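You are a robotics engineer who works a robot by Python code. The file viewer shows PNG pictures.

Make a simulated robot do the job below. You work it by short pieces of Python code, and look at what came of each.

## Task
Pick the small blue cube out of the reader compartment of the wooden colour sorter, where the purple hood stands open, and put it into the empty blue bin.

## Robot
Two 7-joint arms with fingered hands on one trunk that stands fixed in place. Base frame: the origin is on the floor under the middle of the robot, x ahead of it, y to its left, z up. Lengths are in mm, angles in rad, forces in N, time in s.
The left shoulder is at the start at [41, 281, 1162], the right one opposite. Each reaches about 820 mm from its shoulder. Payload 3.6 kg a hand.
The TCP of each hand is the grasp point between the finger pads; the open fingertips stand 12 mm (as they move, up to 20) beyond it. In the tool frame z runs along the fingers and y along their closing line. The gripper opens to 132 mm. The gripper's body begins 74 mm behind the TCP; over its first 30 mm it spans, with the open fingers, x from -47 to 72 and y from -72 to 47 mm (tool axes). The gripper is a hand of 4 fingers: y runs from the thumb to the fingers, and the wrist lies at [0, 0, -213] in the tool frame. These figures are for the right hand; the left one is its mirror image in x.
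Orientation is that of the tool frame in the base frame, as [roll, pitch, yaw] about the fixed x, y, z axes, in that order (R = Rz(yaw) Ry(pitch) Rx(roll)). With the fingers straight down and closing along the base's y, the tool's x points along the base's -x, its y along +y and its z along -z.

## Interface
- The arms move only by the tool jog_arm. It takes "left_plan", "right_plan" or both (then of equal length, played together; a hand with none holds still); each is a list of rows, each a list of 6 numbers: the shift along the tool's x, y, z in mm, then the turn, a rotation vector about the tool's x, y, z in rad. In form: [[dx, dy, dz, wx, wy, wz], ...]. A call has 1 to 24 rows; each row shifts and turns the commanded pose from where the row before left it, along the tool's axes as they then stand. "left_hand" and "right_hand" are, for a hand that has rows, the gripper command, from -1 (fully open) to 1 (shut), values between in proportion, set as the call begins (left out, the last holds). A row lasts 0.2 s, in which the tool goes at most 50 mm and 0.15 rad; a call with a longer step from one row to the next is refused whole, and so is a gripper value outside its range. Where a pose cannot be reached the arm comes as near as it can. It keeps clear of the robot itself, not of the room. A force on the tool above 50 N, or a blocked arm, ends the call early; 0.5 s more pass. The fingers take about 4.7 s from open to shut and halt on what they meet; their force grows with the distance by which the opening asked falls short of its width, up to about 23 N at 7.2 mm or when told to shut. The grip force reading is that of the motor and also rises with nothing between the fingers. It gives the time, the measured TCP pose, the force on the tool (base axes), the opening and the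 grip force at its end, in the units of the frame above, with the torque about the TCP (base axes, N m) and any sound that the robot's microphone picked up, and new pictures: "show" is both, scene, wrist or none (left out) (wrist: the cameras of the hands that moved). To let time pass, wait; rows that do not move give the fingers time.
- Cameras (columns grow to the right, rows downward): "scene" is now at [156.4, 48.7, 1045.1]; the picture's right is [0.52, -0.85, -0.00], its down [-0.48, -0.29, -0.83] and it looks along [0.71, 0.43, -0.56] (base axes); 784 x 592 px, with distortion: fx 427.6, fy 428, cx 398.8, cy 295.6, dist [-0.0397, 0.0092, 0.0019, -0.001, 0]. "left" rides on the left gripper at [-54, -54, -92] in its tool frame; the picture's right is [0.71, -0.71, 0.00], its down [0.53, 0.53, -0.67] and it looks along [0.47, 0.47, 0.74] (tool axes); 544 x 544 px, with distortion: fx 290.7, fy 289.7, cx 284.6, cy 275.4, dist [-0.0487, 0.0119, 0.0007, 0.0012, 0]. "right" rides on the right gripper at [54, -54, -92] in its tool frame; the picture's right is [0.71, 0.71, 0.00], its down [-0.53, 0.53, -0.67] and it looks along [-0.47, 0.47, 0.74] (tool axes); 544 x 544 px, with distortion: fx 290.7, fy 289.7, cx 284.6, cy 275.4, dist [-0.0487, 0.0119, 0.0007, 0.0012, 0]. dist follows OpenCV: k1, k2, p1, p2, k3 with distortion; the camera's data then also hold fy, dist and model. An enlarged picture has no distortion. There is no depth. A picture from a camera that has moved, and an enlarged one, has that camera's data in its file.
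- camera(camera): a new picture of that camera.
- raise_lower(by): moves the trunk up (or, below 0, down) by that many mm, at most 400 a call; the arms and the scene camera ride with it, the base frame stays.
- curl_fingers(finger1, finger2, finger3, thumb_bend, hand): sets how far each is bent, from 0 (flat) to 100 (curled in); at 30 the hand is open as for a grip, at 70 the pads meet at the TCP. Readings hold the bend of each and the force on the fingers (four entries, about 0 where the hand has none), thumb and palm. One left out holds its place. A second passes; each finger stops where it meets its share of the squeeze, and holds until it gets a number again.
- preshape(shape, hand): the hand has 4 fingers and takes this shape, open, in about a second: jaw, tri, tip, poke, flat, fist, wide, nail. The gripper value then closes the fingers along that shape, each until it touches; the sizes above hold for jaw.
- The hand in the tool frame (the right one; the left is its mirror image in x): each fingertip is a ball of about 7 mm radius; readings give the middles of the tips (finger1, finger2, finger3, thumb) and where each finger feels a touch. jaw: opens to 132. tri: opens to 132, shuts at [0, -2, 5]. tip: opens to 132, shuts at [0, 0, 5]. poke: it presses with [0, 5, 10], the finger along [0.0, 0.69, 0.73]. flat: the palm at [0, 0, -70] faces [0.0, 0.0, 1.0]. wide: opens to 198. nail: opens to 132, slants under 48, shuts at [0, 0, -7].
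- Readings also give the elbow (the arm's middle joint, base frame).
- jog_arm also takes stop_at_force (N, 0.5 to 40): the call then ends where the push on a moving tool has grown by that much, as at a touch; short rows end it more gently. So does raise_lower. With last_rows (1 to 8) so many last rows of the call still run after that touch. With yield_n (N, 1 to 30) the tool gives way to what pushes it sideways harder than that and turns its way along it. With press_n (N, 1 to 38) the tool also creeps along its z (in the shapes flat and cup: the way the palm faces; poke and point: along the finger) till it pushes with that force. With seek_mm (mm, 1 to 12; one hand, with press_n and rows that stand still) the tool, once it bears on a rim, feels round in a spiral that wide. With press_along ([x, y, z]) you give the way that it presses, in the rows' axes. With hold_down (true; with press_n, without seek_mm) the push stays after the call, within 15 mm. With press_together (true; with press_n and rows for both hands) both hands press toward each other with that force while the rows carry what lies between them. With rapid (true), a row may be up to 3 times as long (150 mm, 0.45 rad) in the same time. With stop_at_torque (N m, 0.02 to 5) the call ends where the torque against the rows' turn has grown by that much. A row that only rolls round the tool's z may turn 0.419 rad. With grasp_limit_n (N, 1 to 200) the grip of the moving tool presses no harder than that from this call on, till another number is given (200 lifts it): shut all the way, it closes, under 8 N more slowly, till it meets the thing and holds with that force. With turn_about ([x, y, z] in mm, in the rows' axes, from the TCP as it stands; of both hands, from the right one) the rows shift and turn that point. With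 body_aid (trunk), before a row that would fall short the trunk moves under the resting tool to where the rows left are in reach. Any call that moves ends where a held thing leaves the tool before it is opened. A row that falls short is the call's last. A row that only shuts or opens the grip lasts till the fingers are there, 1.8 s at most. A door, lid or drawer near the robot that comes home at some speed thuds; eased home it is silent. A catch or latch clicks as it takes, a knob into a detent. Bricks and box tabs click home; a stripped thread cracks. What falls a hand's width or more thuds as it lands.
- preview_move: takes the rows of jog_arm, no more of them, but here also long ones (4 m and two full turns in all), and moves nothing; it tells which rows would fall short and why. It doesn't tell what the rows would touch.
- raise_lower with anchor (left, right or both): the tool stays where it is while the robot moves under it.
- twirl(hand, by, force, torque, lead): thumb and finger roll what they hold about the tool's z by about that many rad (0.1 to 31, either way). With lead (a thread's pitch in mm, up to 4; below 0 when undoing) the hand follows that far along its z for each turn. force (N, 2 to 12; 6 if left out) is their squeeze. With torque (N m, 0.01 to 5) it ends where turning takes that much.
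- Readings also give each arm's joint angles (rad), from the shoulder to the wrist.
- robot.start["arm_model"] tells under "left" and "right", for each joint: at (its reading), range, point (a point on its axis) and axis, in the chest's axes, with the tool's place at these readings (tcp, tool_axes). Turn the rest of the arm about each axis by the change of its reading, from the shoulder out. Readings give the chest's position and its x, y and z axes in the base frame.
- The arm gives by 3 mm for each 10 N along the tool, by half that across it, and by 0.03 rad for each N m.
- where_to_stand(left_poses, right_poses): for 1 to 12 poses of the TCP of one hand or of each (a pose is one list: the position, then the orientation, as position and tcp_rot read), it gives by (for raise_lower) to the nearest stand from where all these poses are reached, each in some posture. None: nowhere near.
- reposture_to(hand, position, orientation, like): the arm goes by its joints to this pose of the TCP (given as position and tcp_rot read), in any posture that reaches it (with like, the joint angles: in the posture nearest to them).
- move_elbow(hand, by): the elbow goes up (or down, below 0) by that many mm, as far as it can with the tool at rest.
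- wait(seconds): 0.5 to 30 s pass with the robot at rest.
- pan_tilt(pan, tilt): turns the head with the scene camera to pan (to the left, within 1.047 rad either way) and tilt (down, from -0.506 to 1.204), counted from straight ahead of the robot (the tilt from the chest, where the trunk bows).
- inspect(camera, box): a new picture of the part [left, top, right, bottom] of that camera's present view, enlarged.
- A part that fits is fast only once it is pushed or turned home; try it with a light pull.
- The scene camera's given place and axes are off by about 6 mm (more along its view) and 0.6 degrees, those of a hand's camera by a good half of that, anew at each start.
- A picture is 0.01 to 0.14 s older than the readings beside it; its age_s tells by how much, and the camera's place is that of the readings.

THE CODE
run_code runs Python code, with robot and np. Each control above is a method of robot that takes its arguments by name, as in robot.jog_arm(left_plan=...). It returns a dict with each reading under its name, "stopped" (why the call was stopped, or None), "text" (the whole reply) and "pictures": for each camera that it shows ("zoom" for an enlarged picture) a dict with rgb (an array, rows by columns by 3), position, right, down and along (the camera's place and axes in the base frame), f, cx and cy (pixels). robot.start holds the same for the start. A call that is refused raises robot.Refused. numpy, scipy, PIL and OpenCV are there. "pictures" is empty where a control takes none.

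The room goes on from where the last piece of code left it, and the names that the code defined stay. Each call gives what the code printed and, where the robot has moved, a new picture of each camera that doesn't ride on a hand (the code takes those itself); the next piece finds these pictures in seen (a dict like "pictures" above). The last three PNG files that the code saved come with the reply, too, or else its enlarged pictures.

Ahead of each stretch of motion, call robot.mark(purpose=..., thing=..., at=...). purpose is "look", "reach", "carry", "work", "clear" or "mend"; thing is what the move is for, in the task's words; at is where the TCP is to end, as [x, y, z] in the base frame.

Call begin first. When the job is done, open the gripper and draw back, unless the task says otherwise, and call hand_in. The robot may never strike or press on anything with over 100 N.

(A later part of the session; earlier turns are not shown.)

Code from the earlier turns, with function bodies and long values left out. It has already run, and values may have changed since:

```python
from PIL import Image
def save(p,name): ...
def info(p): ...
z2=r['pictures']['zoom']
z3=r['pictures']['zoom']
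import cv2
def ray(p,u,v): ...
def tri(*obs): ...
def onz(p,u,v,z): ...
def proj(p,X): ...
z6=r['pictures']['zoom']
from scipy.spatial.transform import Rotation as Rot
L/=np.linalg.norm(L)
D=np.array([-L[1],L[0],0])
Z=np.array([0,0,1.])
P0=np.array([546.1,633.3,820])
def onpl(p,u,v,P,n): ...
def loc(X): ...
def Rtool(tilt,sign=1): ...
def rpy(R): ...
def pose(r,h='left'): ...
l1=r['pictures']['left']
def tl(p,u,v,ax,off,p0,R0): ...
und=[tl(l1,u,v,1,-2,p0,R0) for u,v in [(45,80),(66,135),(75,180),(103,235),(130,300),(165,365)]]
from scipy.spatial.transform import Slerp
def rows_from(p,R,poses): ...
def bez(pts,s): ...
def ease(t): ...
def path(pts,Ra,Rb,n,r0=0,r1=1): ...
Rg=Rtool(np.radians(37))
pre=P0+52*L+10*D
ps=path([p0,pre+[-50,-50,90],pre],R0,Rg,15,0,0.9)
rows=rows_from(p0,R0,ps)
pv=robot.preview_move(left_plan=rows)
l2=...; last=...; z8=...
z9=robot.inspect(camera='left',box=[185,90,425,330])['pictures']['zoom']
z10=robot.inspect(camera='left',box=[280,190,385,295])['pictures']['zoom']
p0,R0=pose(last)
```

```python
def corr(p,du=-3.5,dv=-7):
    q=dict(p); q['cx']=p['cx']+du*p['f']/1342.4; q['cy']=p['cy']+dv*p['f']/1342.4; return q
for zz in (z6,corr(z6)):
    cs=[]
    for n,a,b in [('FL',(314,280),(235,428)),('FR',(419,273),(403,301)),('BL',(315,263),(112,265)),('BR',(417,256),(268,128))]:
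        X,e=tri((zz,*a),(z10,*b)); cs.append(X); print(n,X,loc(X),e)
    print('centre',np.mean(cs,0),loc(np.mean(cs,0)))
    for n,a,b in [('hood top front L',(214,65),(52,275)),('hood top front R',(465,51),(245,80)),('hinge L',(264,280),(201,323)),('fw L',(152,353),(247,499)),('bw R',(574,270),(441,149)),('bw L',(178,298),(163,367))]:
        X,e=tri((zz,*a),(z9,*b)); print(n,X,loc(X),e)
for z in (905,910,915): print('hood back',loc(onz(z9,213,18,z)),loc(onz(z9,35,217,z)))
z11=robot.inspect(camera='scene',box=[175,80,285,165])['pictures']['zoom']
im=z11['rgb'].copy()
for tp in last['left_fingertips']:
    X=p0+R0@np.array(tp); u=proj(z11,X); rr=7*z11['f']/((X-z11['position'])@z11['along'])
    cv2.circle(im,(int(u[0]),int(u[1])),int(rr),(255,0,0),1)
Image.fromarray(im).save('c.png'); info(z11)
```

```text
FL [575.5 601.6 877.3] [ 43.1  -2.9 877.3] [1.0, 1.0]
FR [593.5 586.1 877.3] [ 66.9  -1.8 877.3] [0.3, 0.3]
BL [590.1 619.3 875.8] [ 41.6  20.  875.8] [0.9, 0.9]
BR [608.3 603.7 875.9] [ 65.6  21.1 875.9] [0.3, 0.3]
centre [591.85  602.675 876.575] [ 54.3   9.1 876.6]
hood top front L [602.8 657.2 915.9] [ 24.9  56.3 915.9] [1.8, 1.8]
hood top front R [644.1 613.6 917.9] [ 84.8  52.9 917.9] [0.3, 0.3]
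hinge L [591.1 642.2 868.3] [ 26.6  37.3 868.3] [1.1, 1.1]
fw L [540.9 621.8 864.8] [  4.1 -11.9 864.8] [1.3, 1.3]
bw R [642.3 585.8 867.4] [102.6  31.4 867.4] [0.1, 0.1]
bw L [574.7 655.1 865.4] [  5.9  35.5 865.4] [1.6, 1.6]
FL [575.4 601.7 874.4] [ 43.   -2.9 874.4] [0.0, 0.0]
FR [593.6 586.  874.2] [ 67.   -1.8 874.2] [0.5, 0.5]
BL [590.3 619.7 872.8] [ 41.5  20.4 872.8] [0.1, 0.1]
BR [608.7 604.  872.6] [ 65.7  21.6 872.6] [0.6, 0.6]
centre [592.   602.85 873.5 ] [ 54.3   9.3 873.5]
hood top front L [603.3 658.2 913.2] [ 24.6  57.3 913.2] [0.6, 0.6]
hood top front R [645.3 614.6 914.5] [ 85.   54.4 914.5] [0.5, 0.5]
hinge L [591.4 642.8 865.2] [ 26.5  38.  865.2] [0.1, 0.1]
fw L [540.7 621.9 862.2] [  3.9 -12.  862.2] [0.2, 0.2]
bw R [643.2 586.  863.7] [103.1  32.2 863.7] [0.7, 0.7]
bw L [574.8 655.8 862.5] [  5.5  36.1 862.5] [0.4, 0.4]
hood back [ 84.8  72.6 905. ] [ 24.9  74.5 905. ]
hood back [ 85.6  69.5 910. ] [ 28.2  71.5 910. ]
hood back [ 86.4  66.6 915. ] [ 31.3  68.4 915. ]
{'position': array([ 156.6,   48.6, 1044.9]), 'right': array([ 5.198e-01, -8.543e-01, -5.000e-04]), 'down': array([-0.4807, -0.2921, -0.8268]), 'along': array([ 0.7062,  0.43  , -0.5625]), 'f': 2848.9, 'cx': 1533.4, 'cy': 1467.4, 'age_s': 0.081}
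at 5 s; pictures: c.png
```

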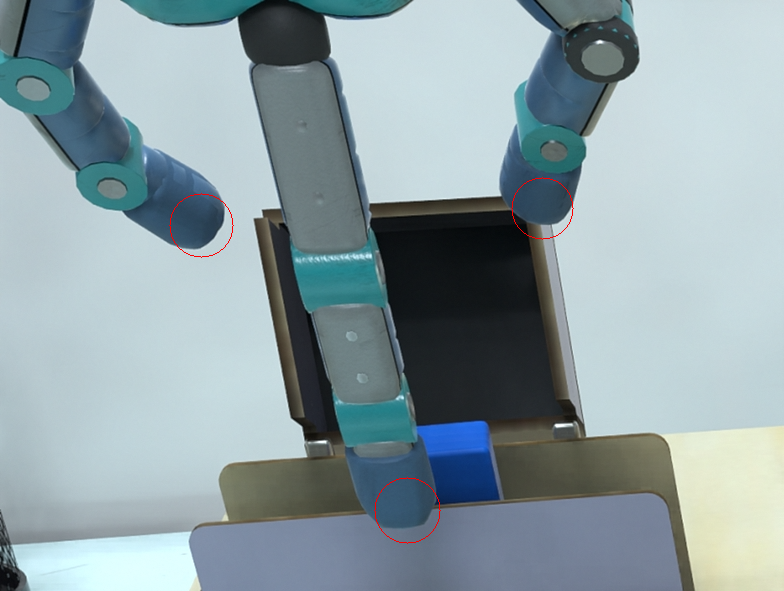

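```python
Rg2=Rot.from_euler('z',2.5,degrees=True).as_matrix()@Rg
G=np.array([592,603,862.3])-5*Rg2[:,2]
print(G,loc(G))
robot.mark(purpose='reach',thing='small blue cube',at=G.round(1).tolist())
p0,R0=pose(last)
rows=rows_from(p0,R0,path([p0,G+[0,0,25],G],R0,Rg2,7,0,0.7))
r=robot.jog_arm(left_plan=rows,stop_at_force=4); last=r; print(r['stopped']); print(r['text'][:700])
l3=robot.camera(camera='left')['pictures']['left']; save(l3,'l3.png')
z12=robot.inspect(camera='scene',box=[150,70,330,220])['pictures']['zoom']; save(z12,'z12.png')
```

```text
[590.03386217 600.72209853 866.29317755] [ 54.3   6.4 866.3]
None
clock: 8.4
left_position: [591.6, 600.5, 864.4]
left_tcp_rot: [-3.14, 0.644, -2.284]
left_contact_force: [1.0, 0.2, -0.3]
left_ft_torque: [-0.03, 0.0, 0.03]
left_width: 88.5
left_finger_force: 0.1
left_shape: fingers
left_bend: [6.0, 53.0, 25.0, 52.0]
left_finger forces: [0.0, 0.0, 0.0, 0.1, 0.0, 0.0]
left_fingertips: [[-96.3, -0.1, -10.0], [0.6, 35.0, 4.4], [78.0, -0.3, 3.0], [-0.1, -35.0, 4.7]]
left_joint angles: [0.789, 1.08, -0.744, 1.173, -2.431, 1.166, -0.401]
left_elbow: [220.4, 519.2, 1070.6]
right_position: [417.7, 44.2, 1034.9]
right_tcp_rot: [-3.142, -0.002, -3.139]
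right_contact_force: [0.7, 0.1, 0.4]
right_ft_torque: [-0.05, 0.01, 0.01]
right_width: 132.0
right_finger_force: 0.0
at 8 s; pictures: scene, l3.png, z12.png
```

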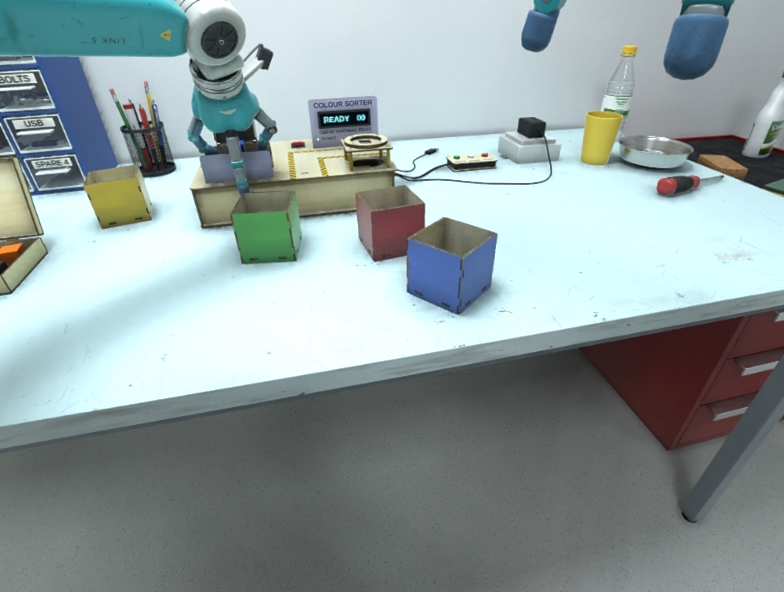

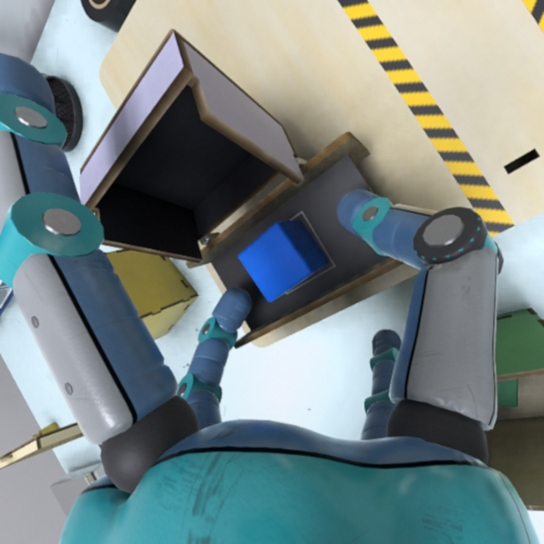

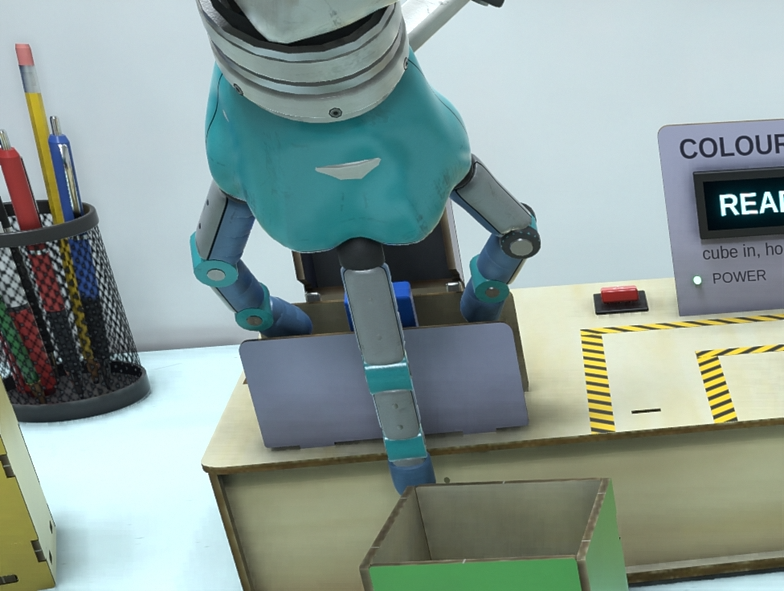

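```python
p0,R0=pose(last)
print('cube in tool',(R0.T@(np.array([592,603,861])-p0)).round(1), [proj(l3,c).round() for c in cs])
r=robot.curl_fingers(finger2=70,thumb_bend=70,hand='left'); last=r; print(r['stopped']); print(r['text'][:700])
l4=robot.inspect(camera='left',box=[160,120,460,420])['pictures']['zoom']; save(l4,'l4.png')
z13=robot.inspect(camera='scene',box=[170,90,310,200])['pictures']['zoom']; save(z13,'z13.png')
```

```text
cube in tool [0.3 1.3 4. ] [array([266., 306.]), array([311., 275.]), array([235., 259.]), array([276., 224.])]
None
clock: 9.8
left_position: [592.5, 599.3, 866.6]
left_tcp_rot: [-3.139, 0.645, -2.283]
left_contact_force: [1.5, -1.4, 2.8]
left_mean force: [0.18, -0.29, 0.57]
left_ft_torque: [0.06, 0.07, 0.0]
left_width: 82.6
left_finger_force: 7.3
left_shape: fingers
left_bend: [6.0, 54.0, 25.0, 70.0]
left_finger forces: [0.0, 6.1, 0.1, 0.0, 7.9, 0.1]
left_fingertips: [[-96.3, -0.1, -10.0], [0.4, 28.5, 11.8], [78.0, -0.3, 3.0], [-0.4, -3.1, 3.8]]
left_touch: [-, [-0.2, 24.7, 10.5], -, [0.2, 1.3, 6.2]]
left_joint angles: [0.791, 1.08, -0.744, 1.178, -2.431, 1.169, -0.4]
left_elbow: [219.6, 521.8, 1075.2]
right_position: [417.5, 43.8, 1035.0]
right_tcp_rot: [-3.142, -0.002, -3.139]
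right_contact_force: [0.1
at 10 s; pictures: scene, l4.png, z13.png
```

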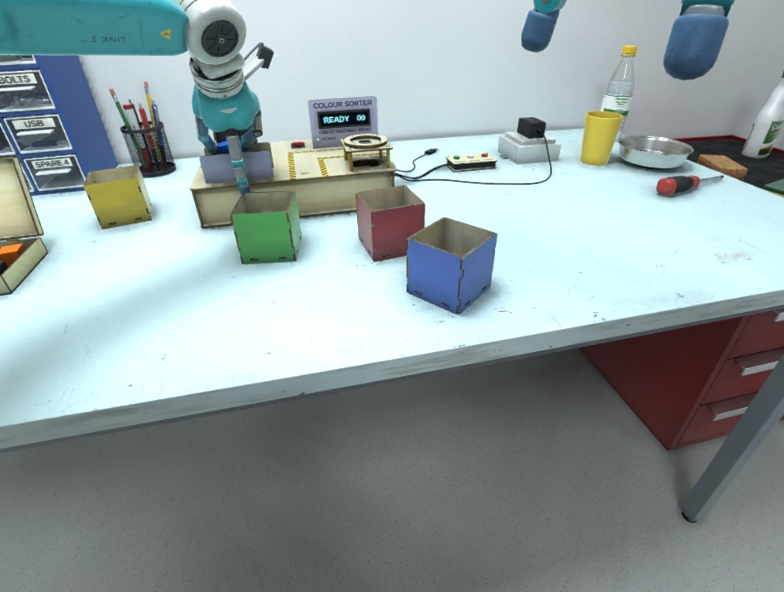

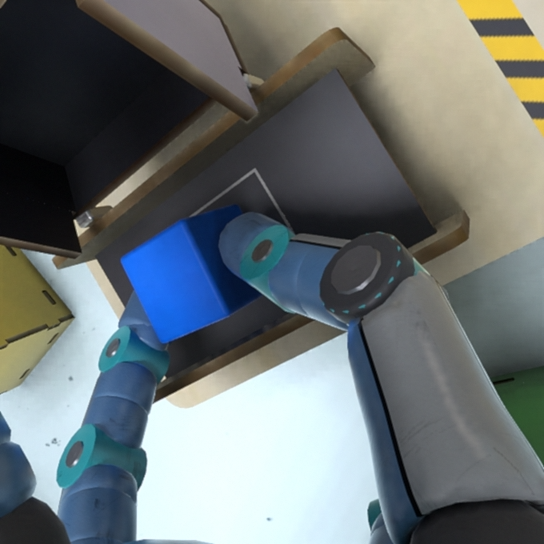

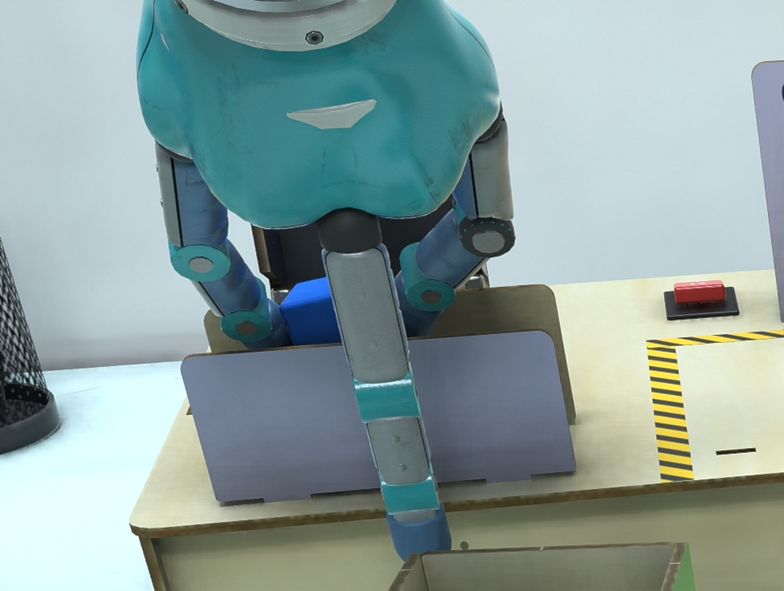

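```python
from scipy.optimize import least_squares
p0,R0=pose(last)
h=12.1
B=np.column_stack([L,D,Z])
def fitcube(obs,x0):
    def res(x):
        Rc=Rot.from_rotvec(x[3:]).as_matrix()@B
        return np.concatenate([proj(p,x[:3]+Rc@(h*np.array(c)))-np.array(uv) for p,c,uv in obs])
    s=least_squares(res,x0); return s.x,s.fun
obs=[(l4,(-1,1,1),(120,260)),(l4,(1,1,1),(184,219)),(l4,(1,-1,1),(229,314)),(l4,(-1,-1,1),(161,345)),(l4,(1,1,-1),(240,204)),(corr(z13),(-1,-1,1),(279,306)),(corr(z13),(-1,1,1),(298,283))]
x,f=fitcube(obs,[583,611,864,0,0,0]); print(x.round(2),f.round(1))
Rc=Rot.from_rotvec(x[3:]).as_matrix()@B
print('cube in tool',(R0.T@(x[:3]-p0)).round(1)); print((R0.T@Rc).round(2))
for t in ([-0.2,24.7,10.5],[0.2,1.3,6.2]): print('touch in cube',(Rc.T@(p0+R0@np.array(t)-x[:3])).round(1))
```

```text
[ 5.8562e+02  6.0817e+02  8.6140e+02 -1.1000e-01 -8.0000e-02 -1.2000e-01] [-2.6 -0.9 -0.7 -1.4  1.5  2.4 -1.8  1.8 -0.6 -0.1  2.7  0.5  0.9  2.5]
cube in tool [ 1.4 11.   5.5]
[[ 0.05 -0.78 -0.63]
 [-0.98 -0.17  0.13]
 [-0.2   0.61 -0.77]]
touch in cube [-14.5   2.   -1.2]
touch in cube [ 9.3  3.  -1.1]
at 10 s; pictures: none, as the robot has not moved
```

```python
robot.mark(purpose='carry',thing='small blue cube to the blue bin',at=[569,214,820])
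p0,R0=pose(last)
up=p0+np.array([0,0,65])-12*D
rows=rows_from(p0,R0,path([p0,p0+[0,0,40],up],R0,R0,7))
r=robot.jog_arm(left_plan=rows); last=r; print(r['stopped']); print(r['text'][:700])
l5=robot.camera(camera='left')['pictures']['left']; save(l5,'l5.png')
l6=robot.inspect(camera='left',box=[160,120,460,420])['pictures']['zoom']; save(l6,'l6.png')
z14=robot.inspect(camera='scene',box=[150,50,330,200])['pictures']['zoom']; save(z14,'z14.png')
```

```text
None
clock: 11.6
left_position: [582.7, 592.5, 930.5]
left_tcp_rot: [-3.139, 0.643, -2.284]
left_contact_force: [0.6, -0.3, -0.1]
left_ft_torque: [-0.01, 0.02, -0.02]
left_width: 82.2
left_finger_force: 6.6
left_shape: fingers
left_bend: [6.0, 53.0, 25.0, 74.0]
left_finger forces: [0.0, 6.6, 0.0, 0.0, 6.7, 0.0]
left_fingertips: [[-96.3, -0.1, -10.0], [-0.1, 30.4, 11.9], [78.0, -0.3, 3.0], [-0.2, -2.1, 2.6]]
left_touch: [-, [0.0, 27.4, 8.9], -, [0.3, 2.2, 3.9]]
left_joint angles: [0.831, 1.182, -0.709, 1.325, -2.363, 1.306, -0.398]
left_elbow: [210.5, 536.6, 1104.2]
right_position: [417.7, 44.2, 1034.9]
right_tcp_rot: [-3.142, -0.002, -3.139]
right_contact_force: [-0.9, 0.3, 0.0]
right_ft_torque:
at 12 s; pictures: scene, l5.png, l6.png, z14.png
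```

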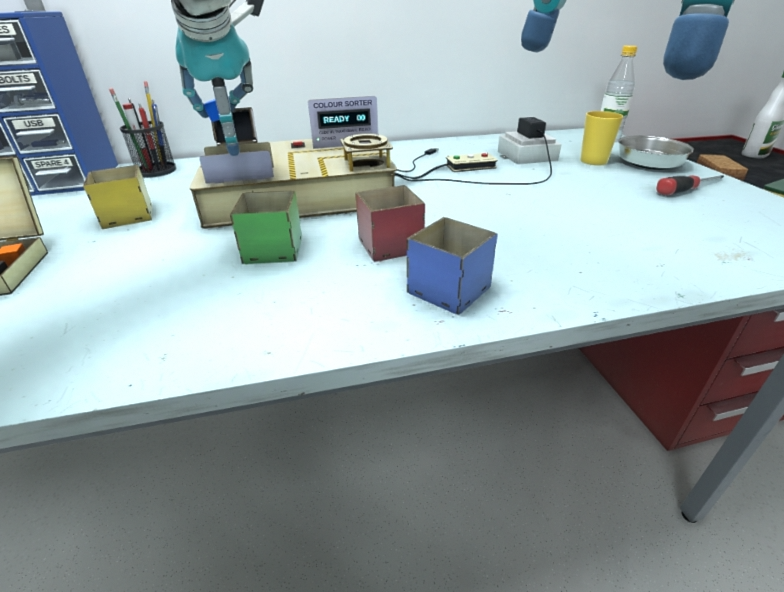

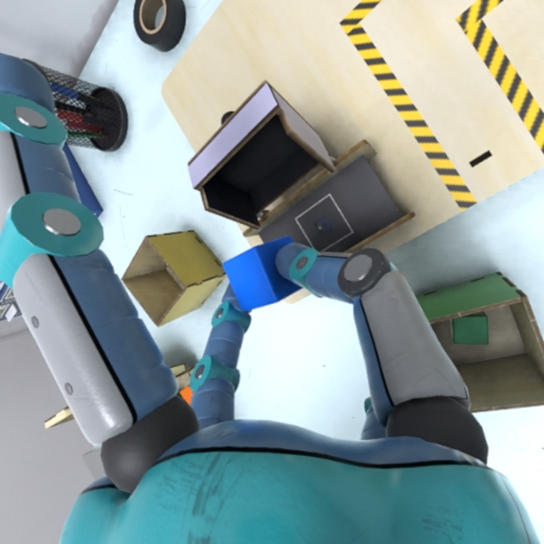

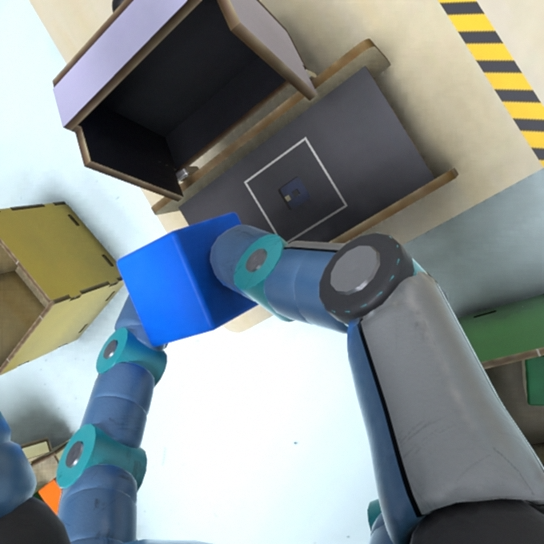

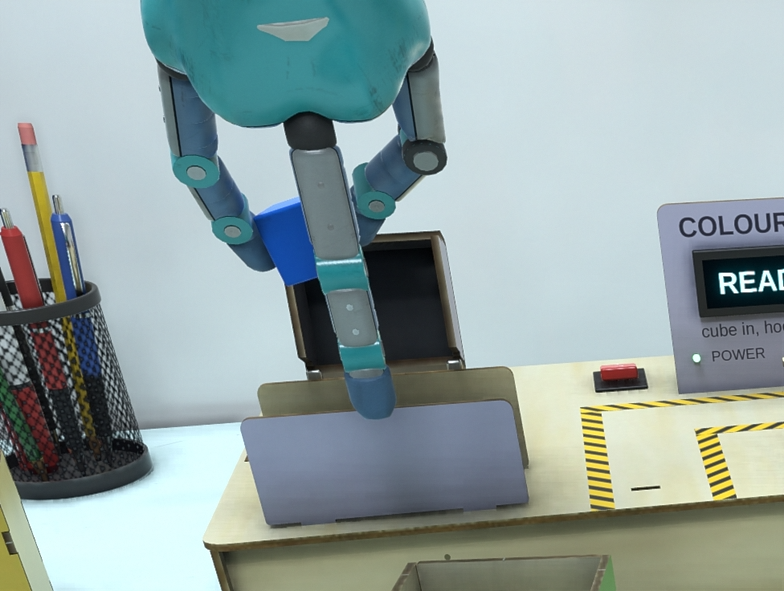

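```python
p0,R0=pose(last)
J={}
for n,uv,o in [('f2 dip',(109,350),-8.5),('f2 pip',(75,453),-10),('th dip',(257,260),-8.5),('th pip',(354,270),-10)]:
    J[n]=tl(l6,*uv,0,o,p0,R0); print(n,J[n])
for n,uv,o in [('f2 dip',(232,231),8.5),('f2 pip',(196,173),10),('th dip',(376,206),8.5),('th pip',(425,160),10)]:
    print(n,tl(corr(z14),*uv,0,o,p0,R0))
bc=[]
for n,a,b in [('near top',(517,349),(249,161)),('left top',(302,272),(356,272)),('far top',(448,188),(203,348)),('right top',(657,253),(87,249)),('near bot',(502,571),(238,40))]:
    X,e=tri((corr(z2),*a),(z3,*b)); bc.append(X); print(n,X,e)
BC=np.mean(bc[:4],0); print(BC)
def Rplace(az,tilt,roll=0):
    d=np.array([np.cos(az),np.sin(az),0]); y=np.array([-d[1],d[0],0]); z=-Z*np.cos(tilt)+d*np.sin(tilt)
    return np.column_stack([np.cross(y,z),y,z])@Rot.from_euler('x',roll).as_matrix()
Rp=Rplace(np.radians(37.3),np.radians(15))
hov=BC+np.array([0,0,60])-Rp@np.array([0,11,-10])
print(hov)
rows=rows_from(p0,R0,path([p0,p0+[-35,-70,15],hov+[-15,40,75],hov],R0,Rp,17))
print(max(np.linalg.norm(x[:3]) for x in rows))
print(robot.preview_move(left_plan=rows+[list(Rp.T@np.array([0,0,-62.]))+[0,0,0]])['text'])
```

```text
f2 dip [ -8.5  31.4 -12. ]
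f2 pip [-10.   33.  -38.5]
th dip [ -8.5 -15.6 -18.9]
th pip [-10.  -33.9 -38. ]
f2 dip [ 8.5 37.8 -6. ]
f2 pip [ 10.   42.6 -34.6]
th dip [  8.5 -12.8 -13.9]
th pip [ 10.  -32.7 -35.3]
near top [523.9 192.4 824. ] [1.4, 1.4]
left top [532.3 263.6 824.3] [1.4, 1.4]
far top [605.  252.9 825.3] [1.1, 1.1]
right top [596.7 180.5 824.7] [1.2, 1.2]
near bot [522.5 189.8 751.9] [1.4, 1.4]
[564.475 222.35  824.575]
[573.19970927 215.1682051  874.91574174]
42.67489841140772
every row is in reach
left fingertips at the last pose, as now bent (base frame): [[646.0, 270.0, 848.0], [559.0, 241.0, 802.0], [515.0, 170.0, 790.0], [576.0, 214.0, 810.0]]
at 12 s; pictures: scene
```

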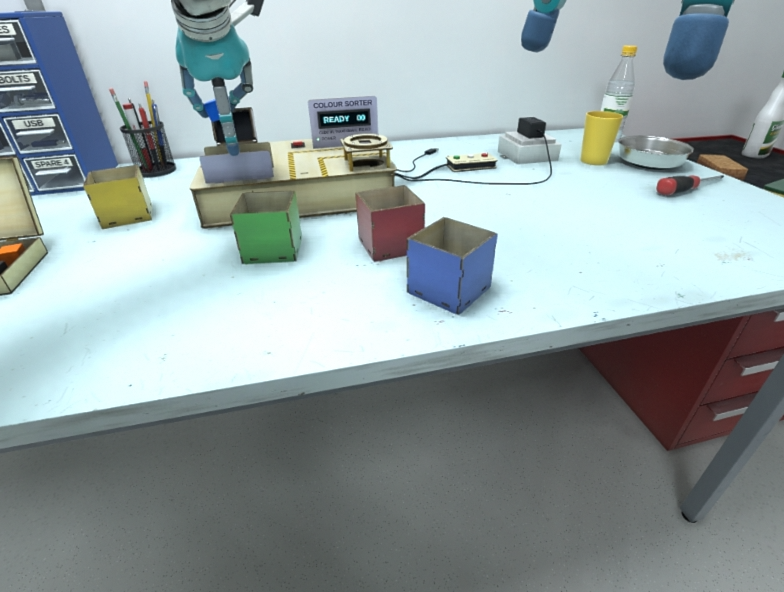

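```python
ref=np.array([1.5,12.5,-7])
place=BC-Rp@ref
hov=place+[0,0,55]
robot.mark(purpose='carry',thing='small blue cube to the blue bin',at=place.round(1).tolist())
rows=rows_from(p0,R0,path([p0,p0+[-35,-70,15],hov+[-15,40,75],hov],R0,Rp,18))
r=robot.jog_arm(left_plan=rows); last=r; print(r['stopped']); print(r['text'][:700])
l7=robot.camera(camera='left')['pictures']['left']; save(l7,'l7.png')
l8=robot.inspect(camera='left',box=[170,90,430,350])['pictures']['zoom']; save(l8,'l8.png')
z15=robot.inspect(camera='scene',box=[330,120,580,320])['pictures']['zoom']; save(z15,'z15.png')
```

```text
None
clock: 15.5
left_position: [575.9, 213.9, 873.9]
left_tcp_rot: [-3.135, 0.266, -2.486]
left_contact_force: [-0.2, -0.2, -0.2]
left_ft_torque: [0.01, 0.0, -0.02]
left_width: 82.2
left_finger_force: 6.5
left_shape: fingers
left_bend: [6.0, 53.0, 25.0, 74.0]
left_finger forces: [0.0, 6.5, 0.1, 0.0, 6.6, 0.0]
left_fingertips: [[-96.3, -0.1, -10.0], [-0.1, 30.4, 11.9], [78.0, -0.3, 3.0], [-0.2, -2.1, 2.6]]
left_touch: [-, [0.0, 27.5, 8.3], -, [-0.1, 2.5, 4.2]]
left_joint angles: [1.066, 0.567, -0.853, 1.361, -2.288, 1.682, -0.112]
left_elbow: [317.1, 375.6, 1055.2]
right_position: [417.6, 44.2, 1034.9]
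right_tcp_rot: [-3.142, -0.002, -3.139]
right_contact_force: [1.0, 0.0, 0.4]
right_ft_torque: [
at 16 s; pictures: scene, l7.png, l8.png, z15.png
```

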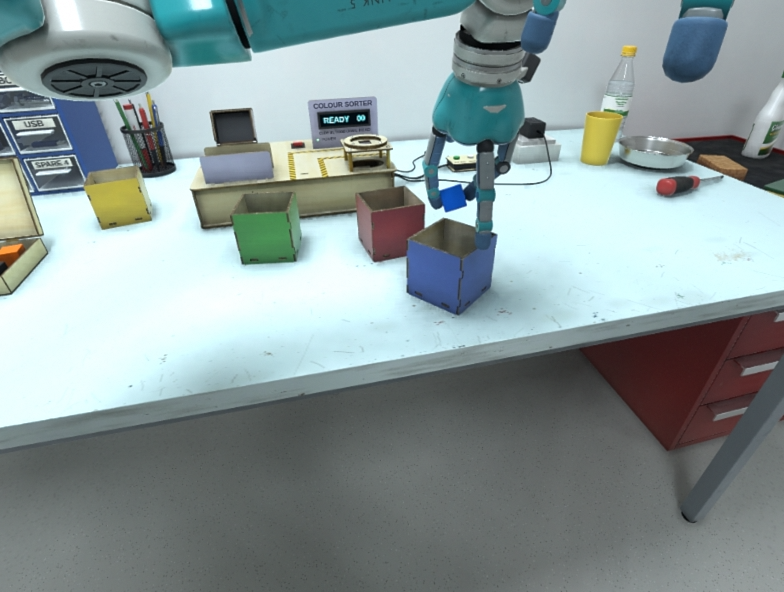

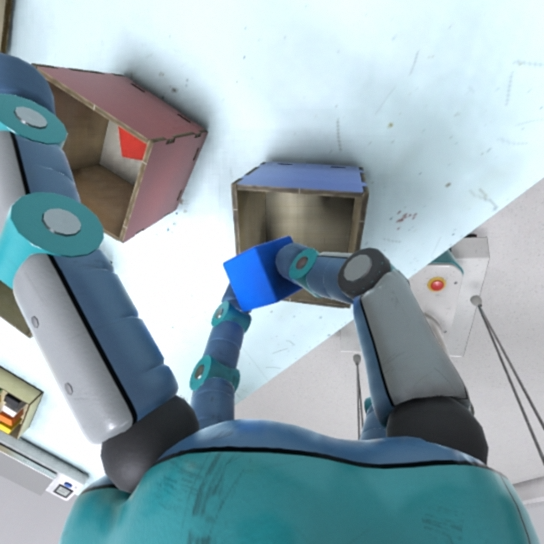

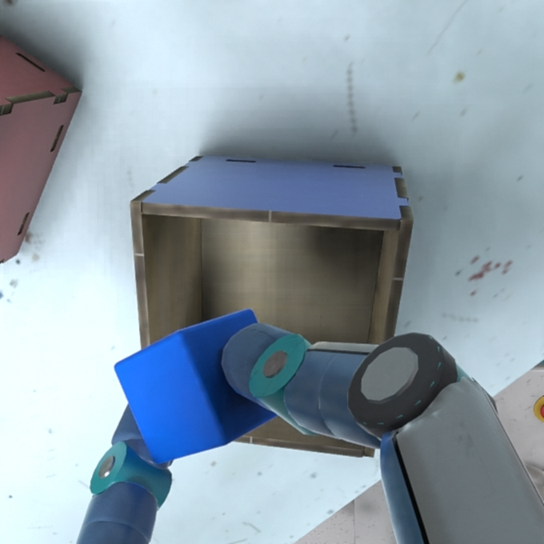

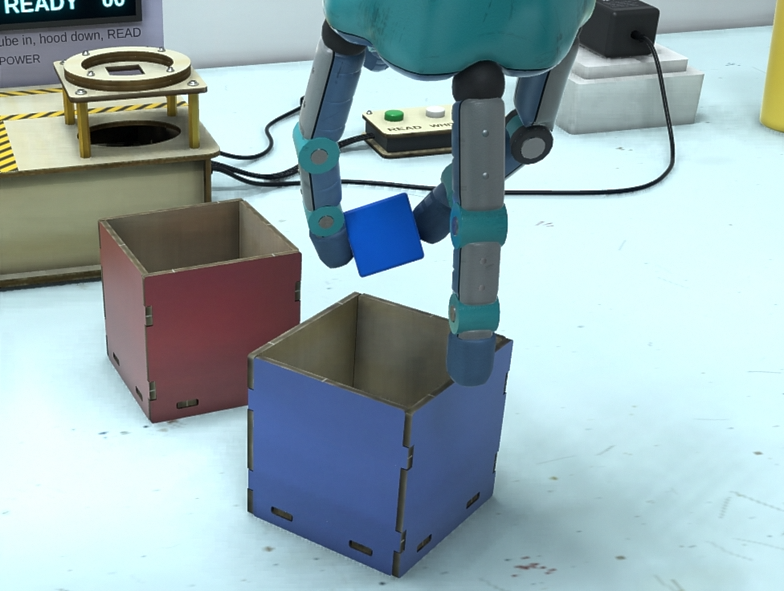

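```python
b2=[]
for n,a,b in [('far',(448,188),(130,202)),('right',(657,253),(413,218)),('near',(517,349),(375,459))]:
    X,e=tri((corr(z2),*a),(l8,*b)); b2.append(X); print(n,X,e,onz(l8,*b,825))
print((b2[0]+b2[2])/2)
p0,R0=pose(last)
for tp in last['left_fingertips']: print(tp,proj(corr(z15),p0+R0@np.array(tp)))
print('cube centre',proj(corr(z15),p0+R0@np.array([0,15,6.3])))
```

```text
far [600.9 251.  827.7] [0.9, 0.9] [600.6 251.1 825. ]
right [592.3 179.7 827.6] [0.5, 0.5] [591.7 179.  825. ]
near [519.4 189.8 827.4] [1.8, 1.8] [518.4 188.  825. ]
[560.15 220.4  827.55]
[-96.3, -0.1, -10.0] [382.02858734  63.40126404]
[-0.1, 30.4, 11.9] [343.68103642 253.40603432]
[78.0, -0.3, 3.0] [476.4054761  373.02108266]
[-0.2, -2.1, 2.6] [431.67846117 228.93565137]
cube centre [385.64060738 239.51290936]
at 16 s; pictures: none, as the robot has not moved
```

```python
BC2=np.array([561.2,220.8,826.0])
place=BC2-Rp@ref
robot.mark(purpose='carry',thing='small blue cube into the blue bin',at=place.round(1).tolist())
rows=rows_from(p0,R0,path([p0,place+[0,0,25],place],R0,Rp,7))
r=robot.jog_arm(left_plan=rows,stop_at_force=3); last=r; print(place,r['stopped']); print(r['text'][:600])
l9=robot.inspect(camera='left',box=[140,90,460,410])['pictures']['zoom']; save(l9,'l9.png')
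z16=robot.inspect(camera='scene',box=[360,170,550,320])['pictures']['zoom']; save(z16,'z16.png')
r2=robot.inspect(camera='right',box=[235,220,365,350])['pictures']['zoom']; save(r2,'r2.png')
```

```text
[571.36859338 212.83248063 819.62674778] None
clock: 18.2
left_position: [571.2, 213.4, 817.7]
left_tcp_rot: [3.136, 0.259, -2.491]
left_contact_force: [0.4, 0.0, -0.5]
left_ft_torque: [0.04, -0.01, 0.0]
left_width: 82.2
left_finger_force: 7.0
left_shape: fingers
left_bend: [6.0, 53.0, 25.0, 74.0]
left_finger forces: [0.0, 6.6, 0.1, 0.0, 6.6, 0.0]
left_fingertips: [[-96.3, -0.1, -10.0], [-0.1, 30.4, 11.9], [78.0, -0.3, 3.0], [-0.2, -2.1, 2.6]]
left_touch: [-, [0.1, 26.7, 8.7], -, [0.8, 1.5, 3.8]]
left_joint angles: [1.009, 0.529, -0.908, 1.292, -2.328, 1.583, -0.115]
left_elbow: [310.7, 369.9, 1029.9]
right_position: [417.7, 44.2, 1034.9]
at 18 s; pictures: scene, l9.png, z16.png, r2.png
```

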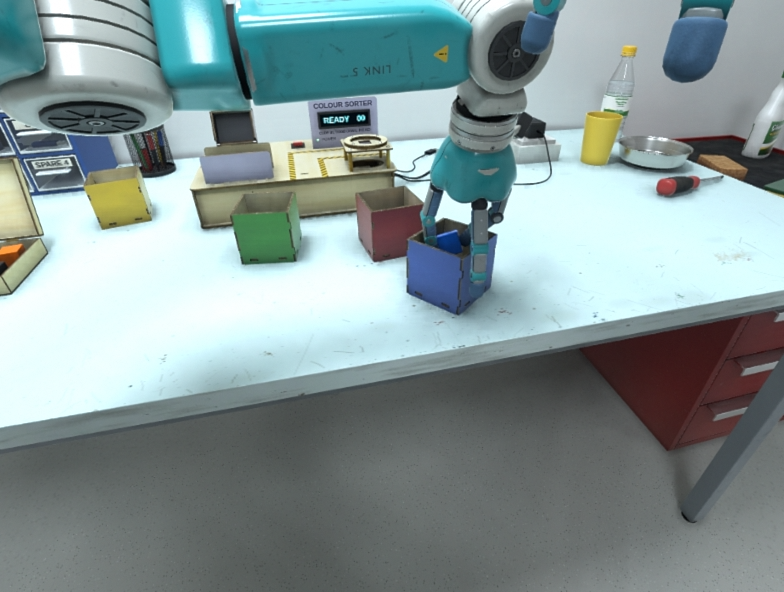

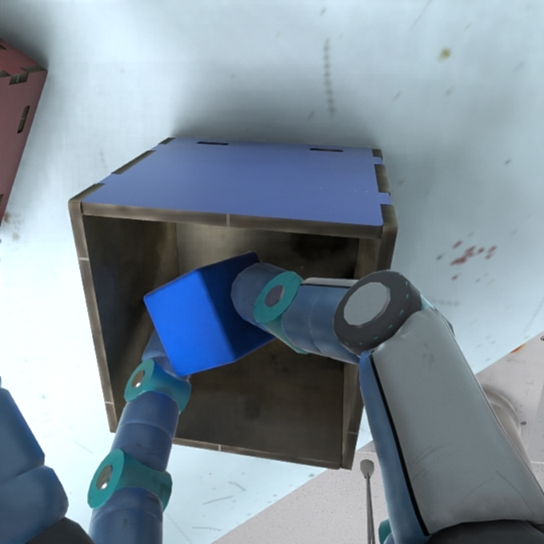

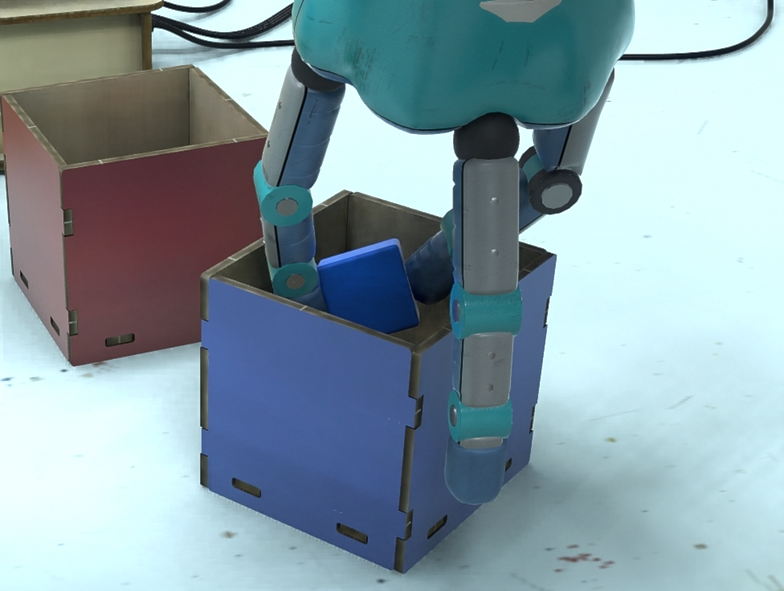

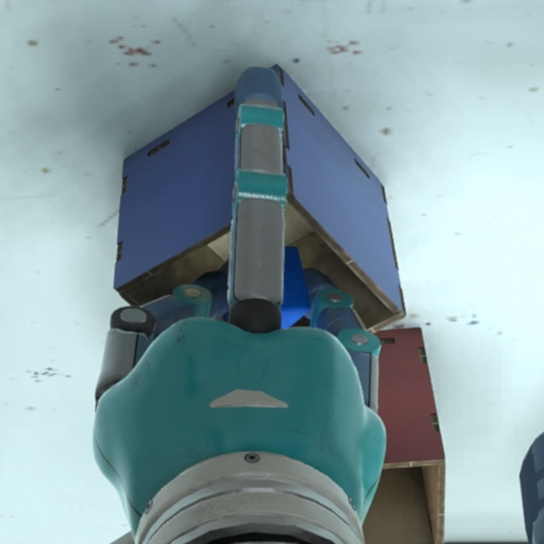

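```python
robot.mark(purpose='clear',thing='small blue cube in the blue bin',at=[545,255,950])
r=robot.curl_fingers(finger2=52.5,thumb_bend=67.5,hand='left'); last=r; print(r['stopped']); print(r['text'])
l10=robot.inspect(camera='left',box=[140,90,460,410])['pictures']['zoom']; save(l10,'l10.png')
z17=robot.inspect(camera='scene',box=[360,170,550,320])['pictures']['zoom']; save(z17,'z17.png')
```

```text
None
clock: 19.4
left_position: [571.3, 213.5, 818.0]
left_tcp_rot: [3.136, 0.259, -2.491]
left_contact_force: [0.4, -0.1, -1.1]
left_mean force: [0.18, -0.07, -0.09]
left_ft_torque: [0.02, 0.0, 0.0]
left_width: 83.3
left_finger_force: 0.0
left_shape: fingers
left_bend: [6.0, 50.0, 25.0, 67.0]
left_finger forces: [0.0, 0.1, 0.0, 0.0, 0.0, 0.0]
left_fingertips: [[-96.3, -0.1, -10.0], [-0.2, 38.5, 7.5], [78.0, -0.3, 3.0], [0.7, -11.4, 4.8]]
left_joint angles: [1.009, 0.531, -0.908, 1.293, -2.328, 1.583, -0.115]
left_elbow: [310.8, 370.9, 1029.8]
right_position: [417.7, 44.2, 1034.9]
right_tcp_rot: [-3.142, -0.002, -3.139]
right_contact_force: [0.2, -0.1, -1.6]
right_mean force: [-0.23, 0.18, -0.01]
right_ft_torque: [-0.02, 0.01, -0.01]
right_width: 132.0
right_finger_force: 0.0
right_shape: jaw
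right_bend: [30.0, 30.0, 30.0, 30.0]
right_finger forces: [0.0, 0.0, 0.0, 0.0, 0.0, 0.0]
right_fingertips: [[72.9, -0.4, 5.2], [-0.1, 72.4, 4.7], [-71.9, 0.5, 5.4], [-0.1, -74.2, 4.7]]
right_joint angles: [1.559, 0.22, -0.951, 1.41, 1.456, -1.88, -0.117]
right_elbow: [355.6, -226.7, 1167.5]
trunk travel left (down, up): [-432.0, 243.0]
chest position: [6.4, 0.1, 1155.3]
chest axes: [[0.9996, 0.0, -0.027], [0.0, 1.0, 0.0], [0.027, 0.0, 0.9996]]
head pan, tilt: [0.546, 0.597]
at 19 s; pictures: scene, l10.png, z17.png
```

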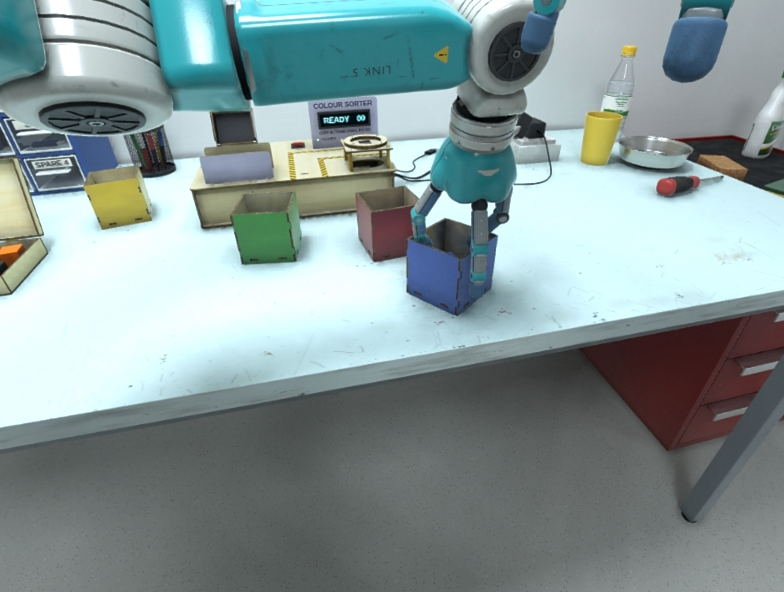

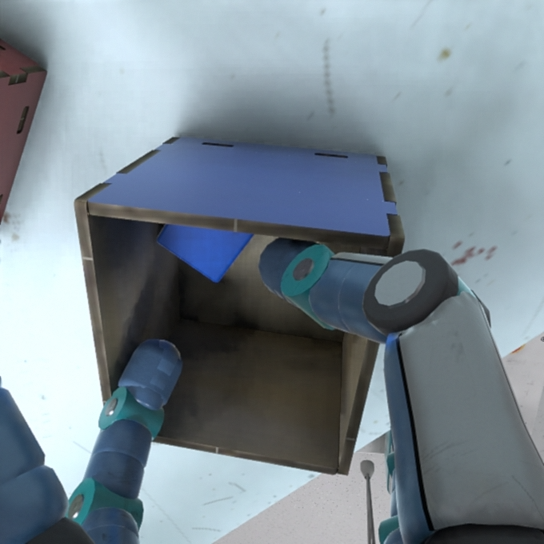

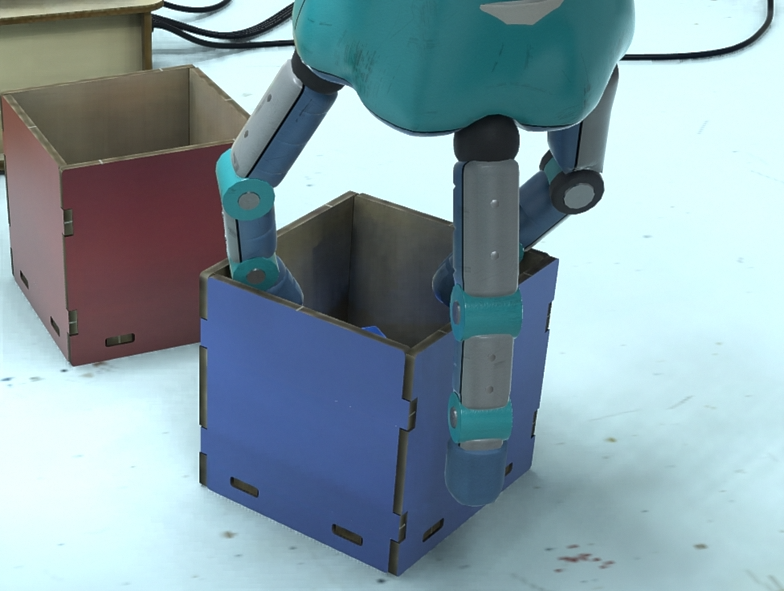

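```python
p0,R0=pose(last)
end=np.array([505,300,985.])
robot.mark(purpose='clear',thing='blue bin with the small blue cube',at=end.tolist())
mid=p0+[0,0,65]
rows=rows_from(p0,R0,path([p0,mid],R0,R0,6))
r=robot.jog_arm(left_plan=rows,show='wrist'); last=r; print(r['stopped']); print(r['text'][:420])
save(r['pictures']['left'],'l11.png')
if r['stopped'] is None and max(r['left_finger forces'])<0.5:
    p0,R0=pose(last)
    rows=rows_from(p0,R0,path([p0,p0+[0,10,70],end],R0,R0,12))
    r=robot.jog_arm(left_plan=rows,left_hand=-1,show='wrist'); last=r; print(r['stopped']); print(r['text'][:520])
    save(r['pictures']['left'],'l12.png')
r3=robot.inspect(camera='right',box=[240,225,380,365])['pictures']['zoom']; save(r3,'r3.png')
```

```text
None
clock: 20.9
left_position: [571.1, 213.0, 883.1]
left_tcp_rot: [3.136, 0.259, -2.491]
left_contact_force: [0.0, 0.8, 0.1]
left_ft_torque: [0.02, -0.03, 0.01]
left_width: 83.2
left_finger_force: 0.1
left_shape: fingers
left_bend: [6.0, 52.0, 25.0, 67.0]
left_finger forces: [0.1, 0.0, 0.1, 0.0, 0.1, 0.0]
left_fingertips: [[-96.3, -0.1, -10.0], [0.1, 36.6, 6.0], [78.0, -0.3, 3.0], [0.7, -11.4, 4.8]]
left_joint angles: [
None
clock: 23.7
left_position: [505.7, 301.6, 987.3]
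left_tcp_rot: [3.136, 0.261, -2.491]
left_contact_force: [-0.5, 0.3, -0.3]
left_ft_torque: [0.01, -0.02, 0.0]
left_width: 131.5
left_finger_force: 0.0
left_shape: jaw
left_bend: [30.0, 30.0, 30.0, 30.0]
left_finger forces: [0.0, 0.1, 0.0, 0.1, 0.0, 0.1]
left_fingertips: [[-72.3, -0.6, 5.3], [-0.2, 73.1, 4.8], [73.0, 0.4, 5.2], [-0.3, -72.7, 5.2]]
left_joint angles: [1.18, 1.04, -0.911, 1.806, -1.883, 1.758, 0.009]
left_elbow: [276.3, 485.0, 1146.5]
right_position: [4
at 24 s; pictures: scene, l11.png, l12.png, r3.png
```

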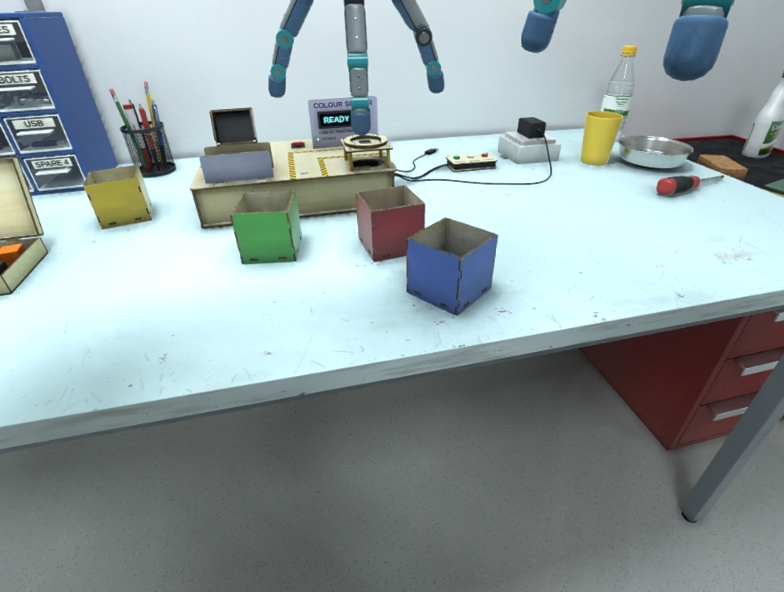

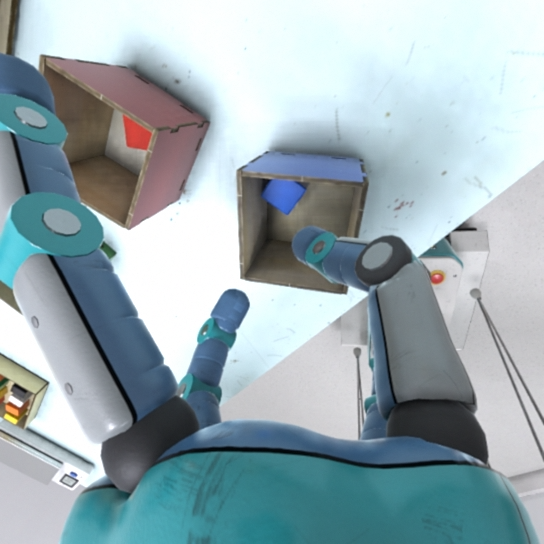

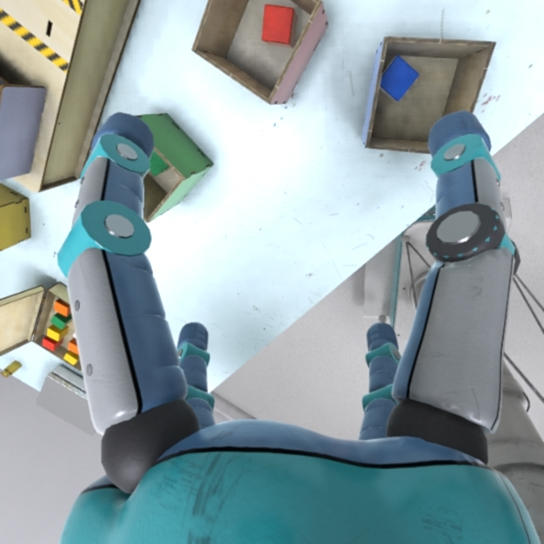

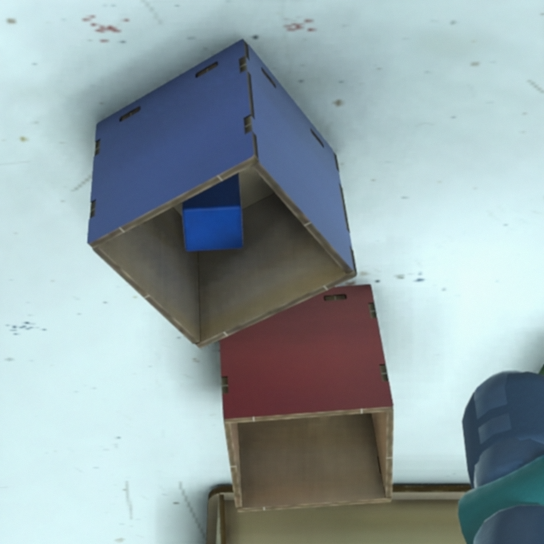

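Request:
hand_in()

```text
Handed in.
```

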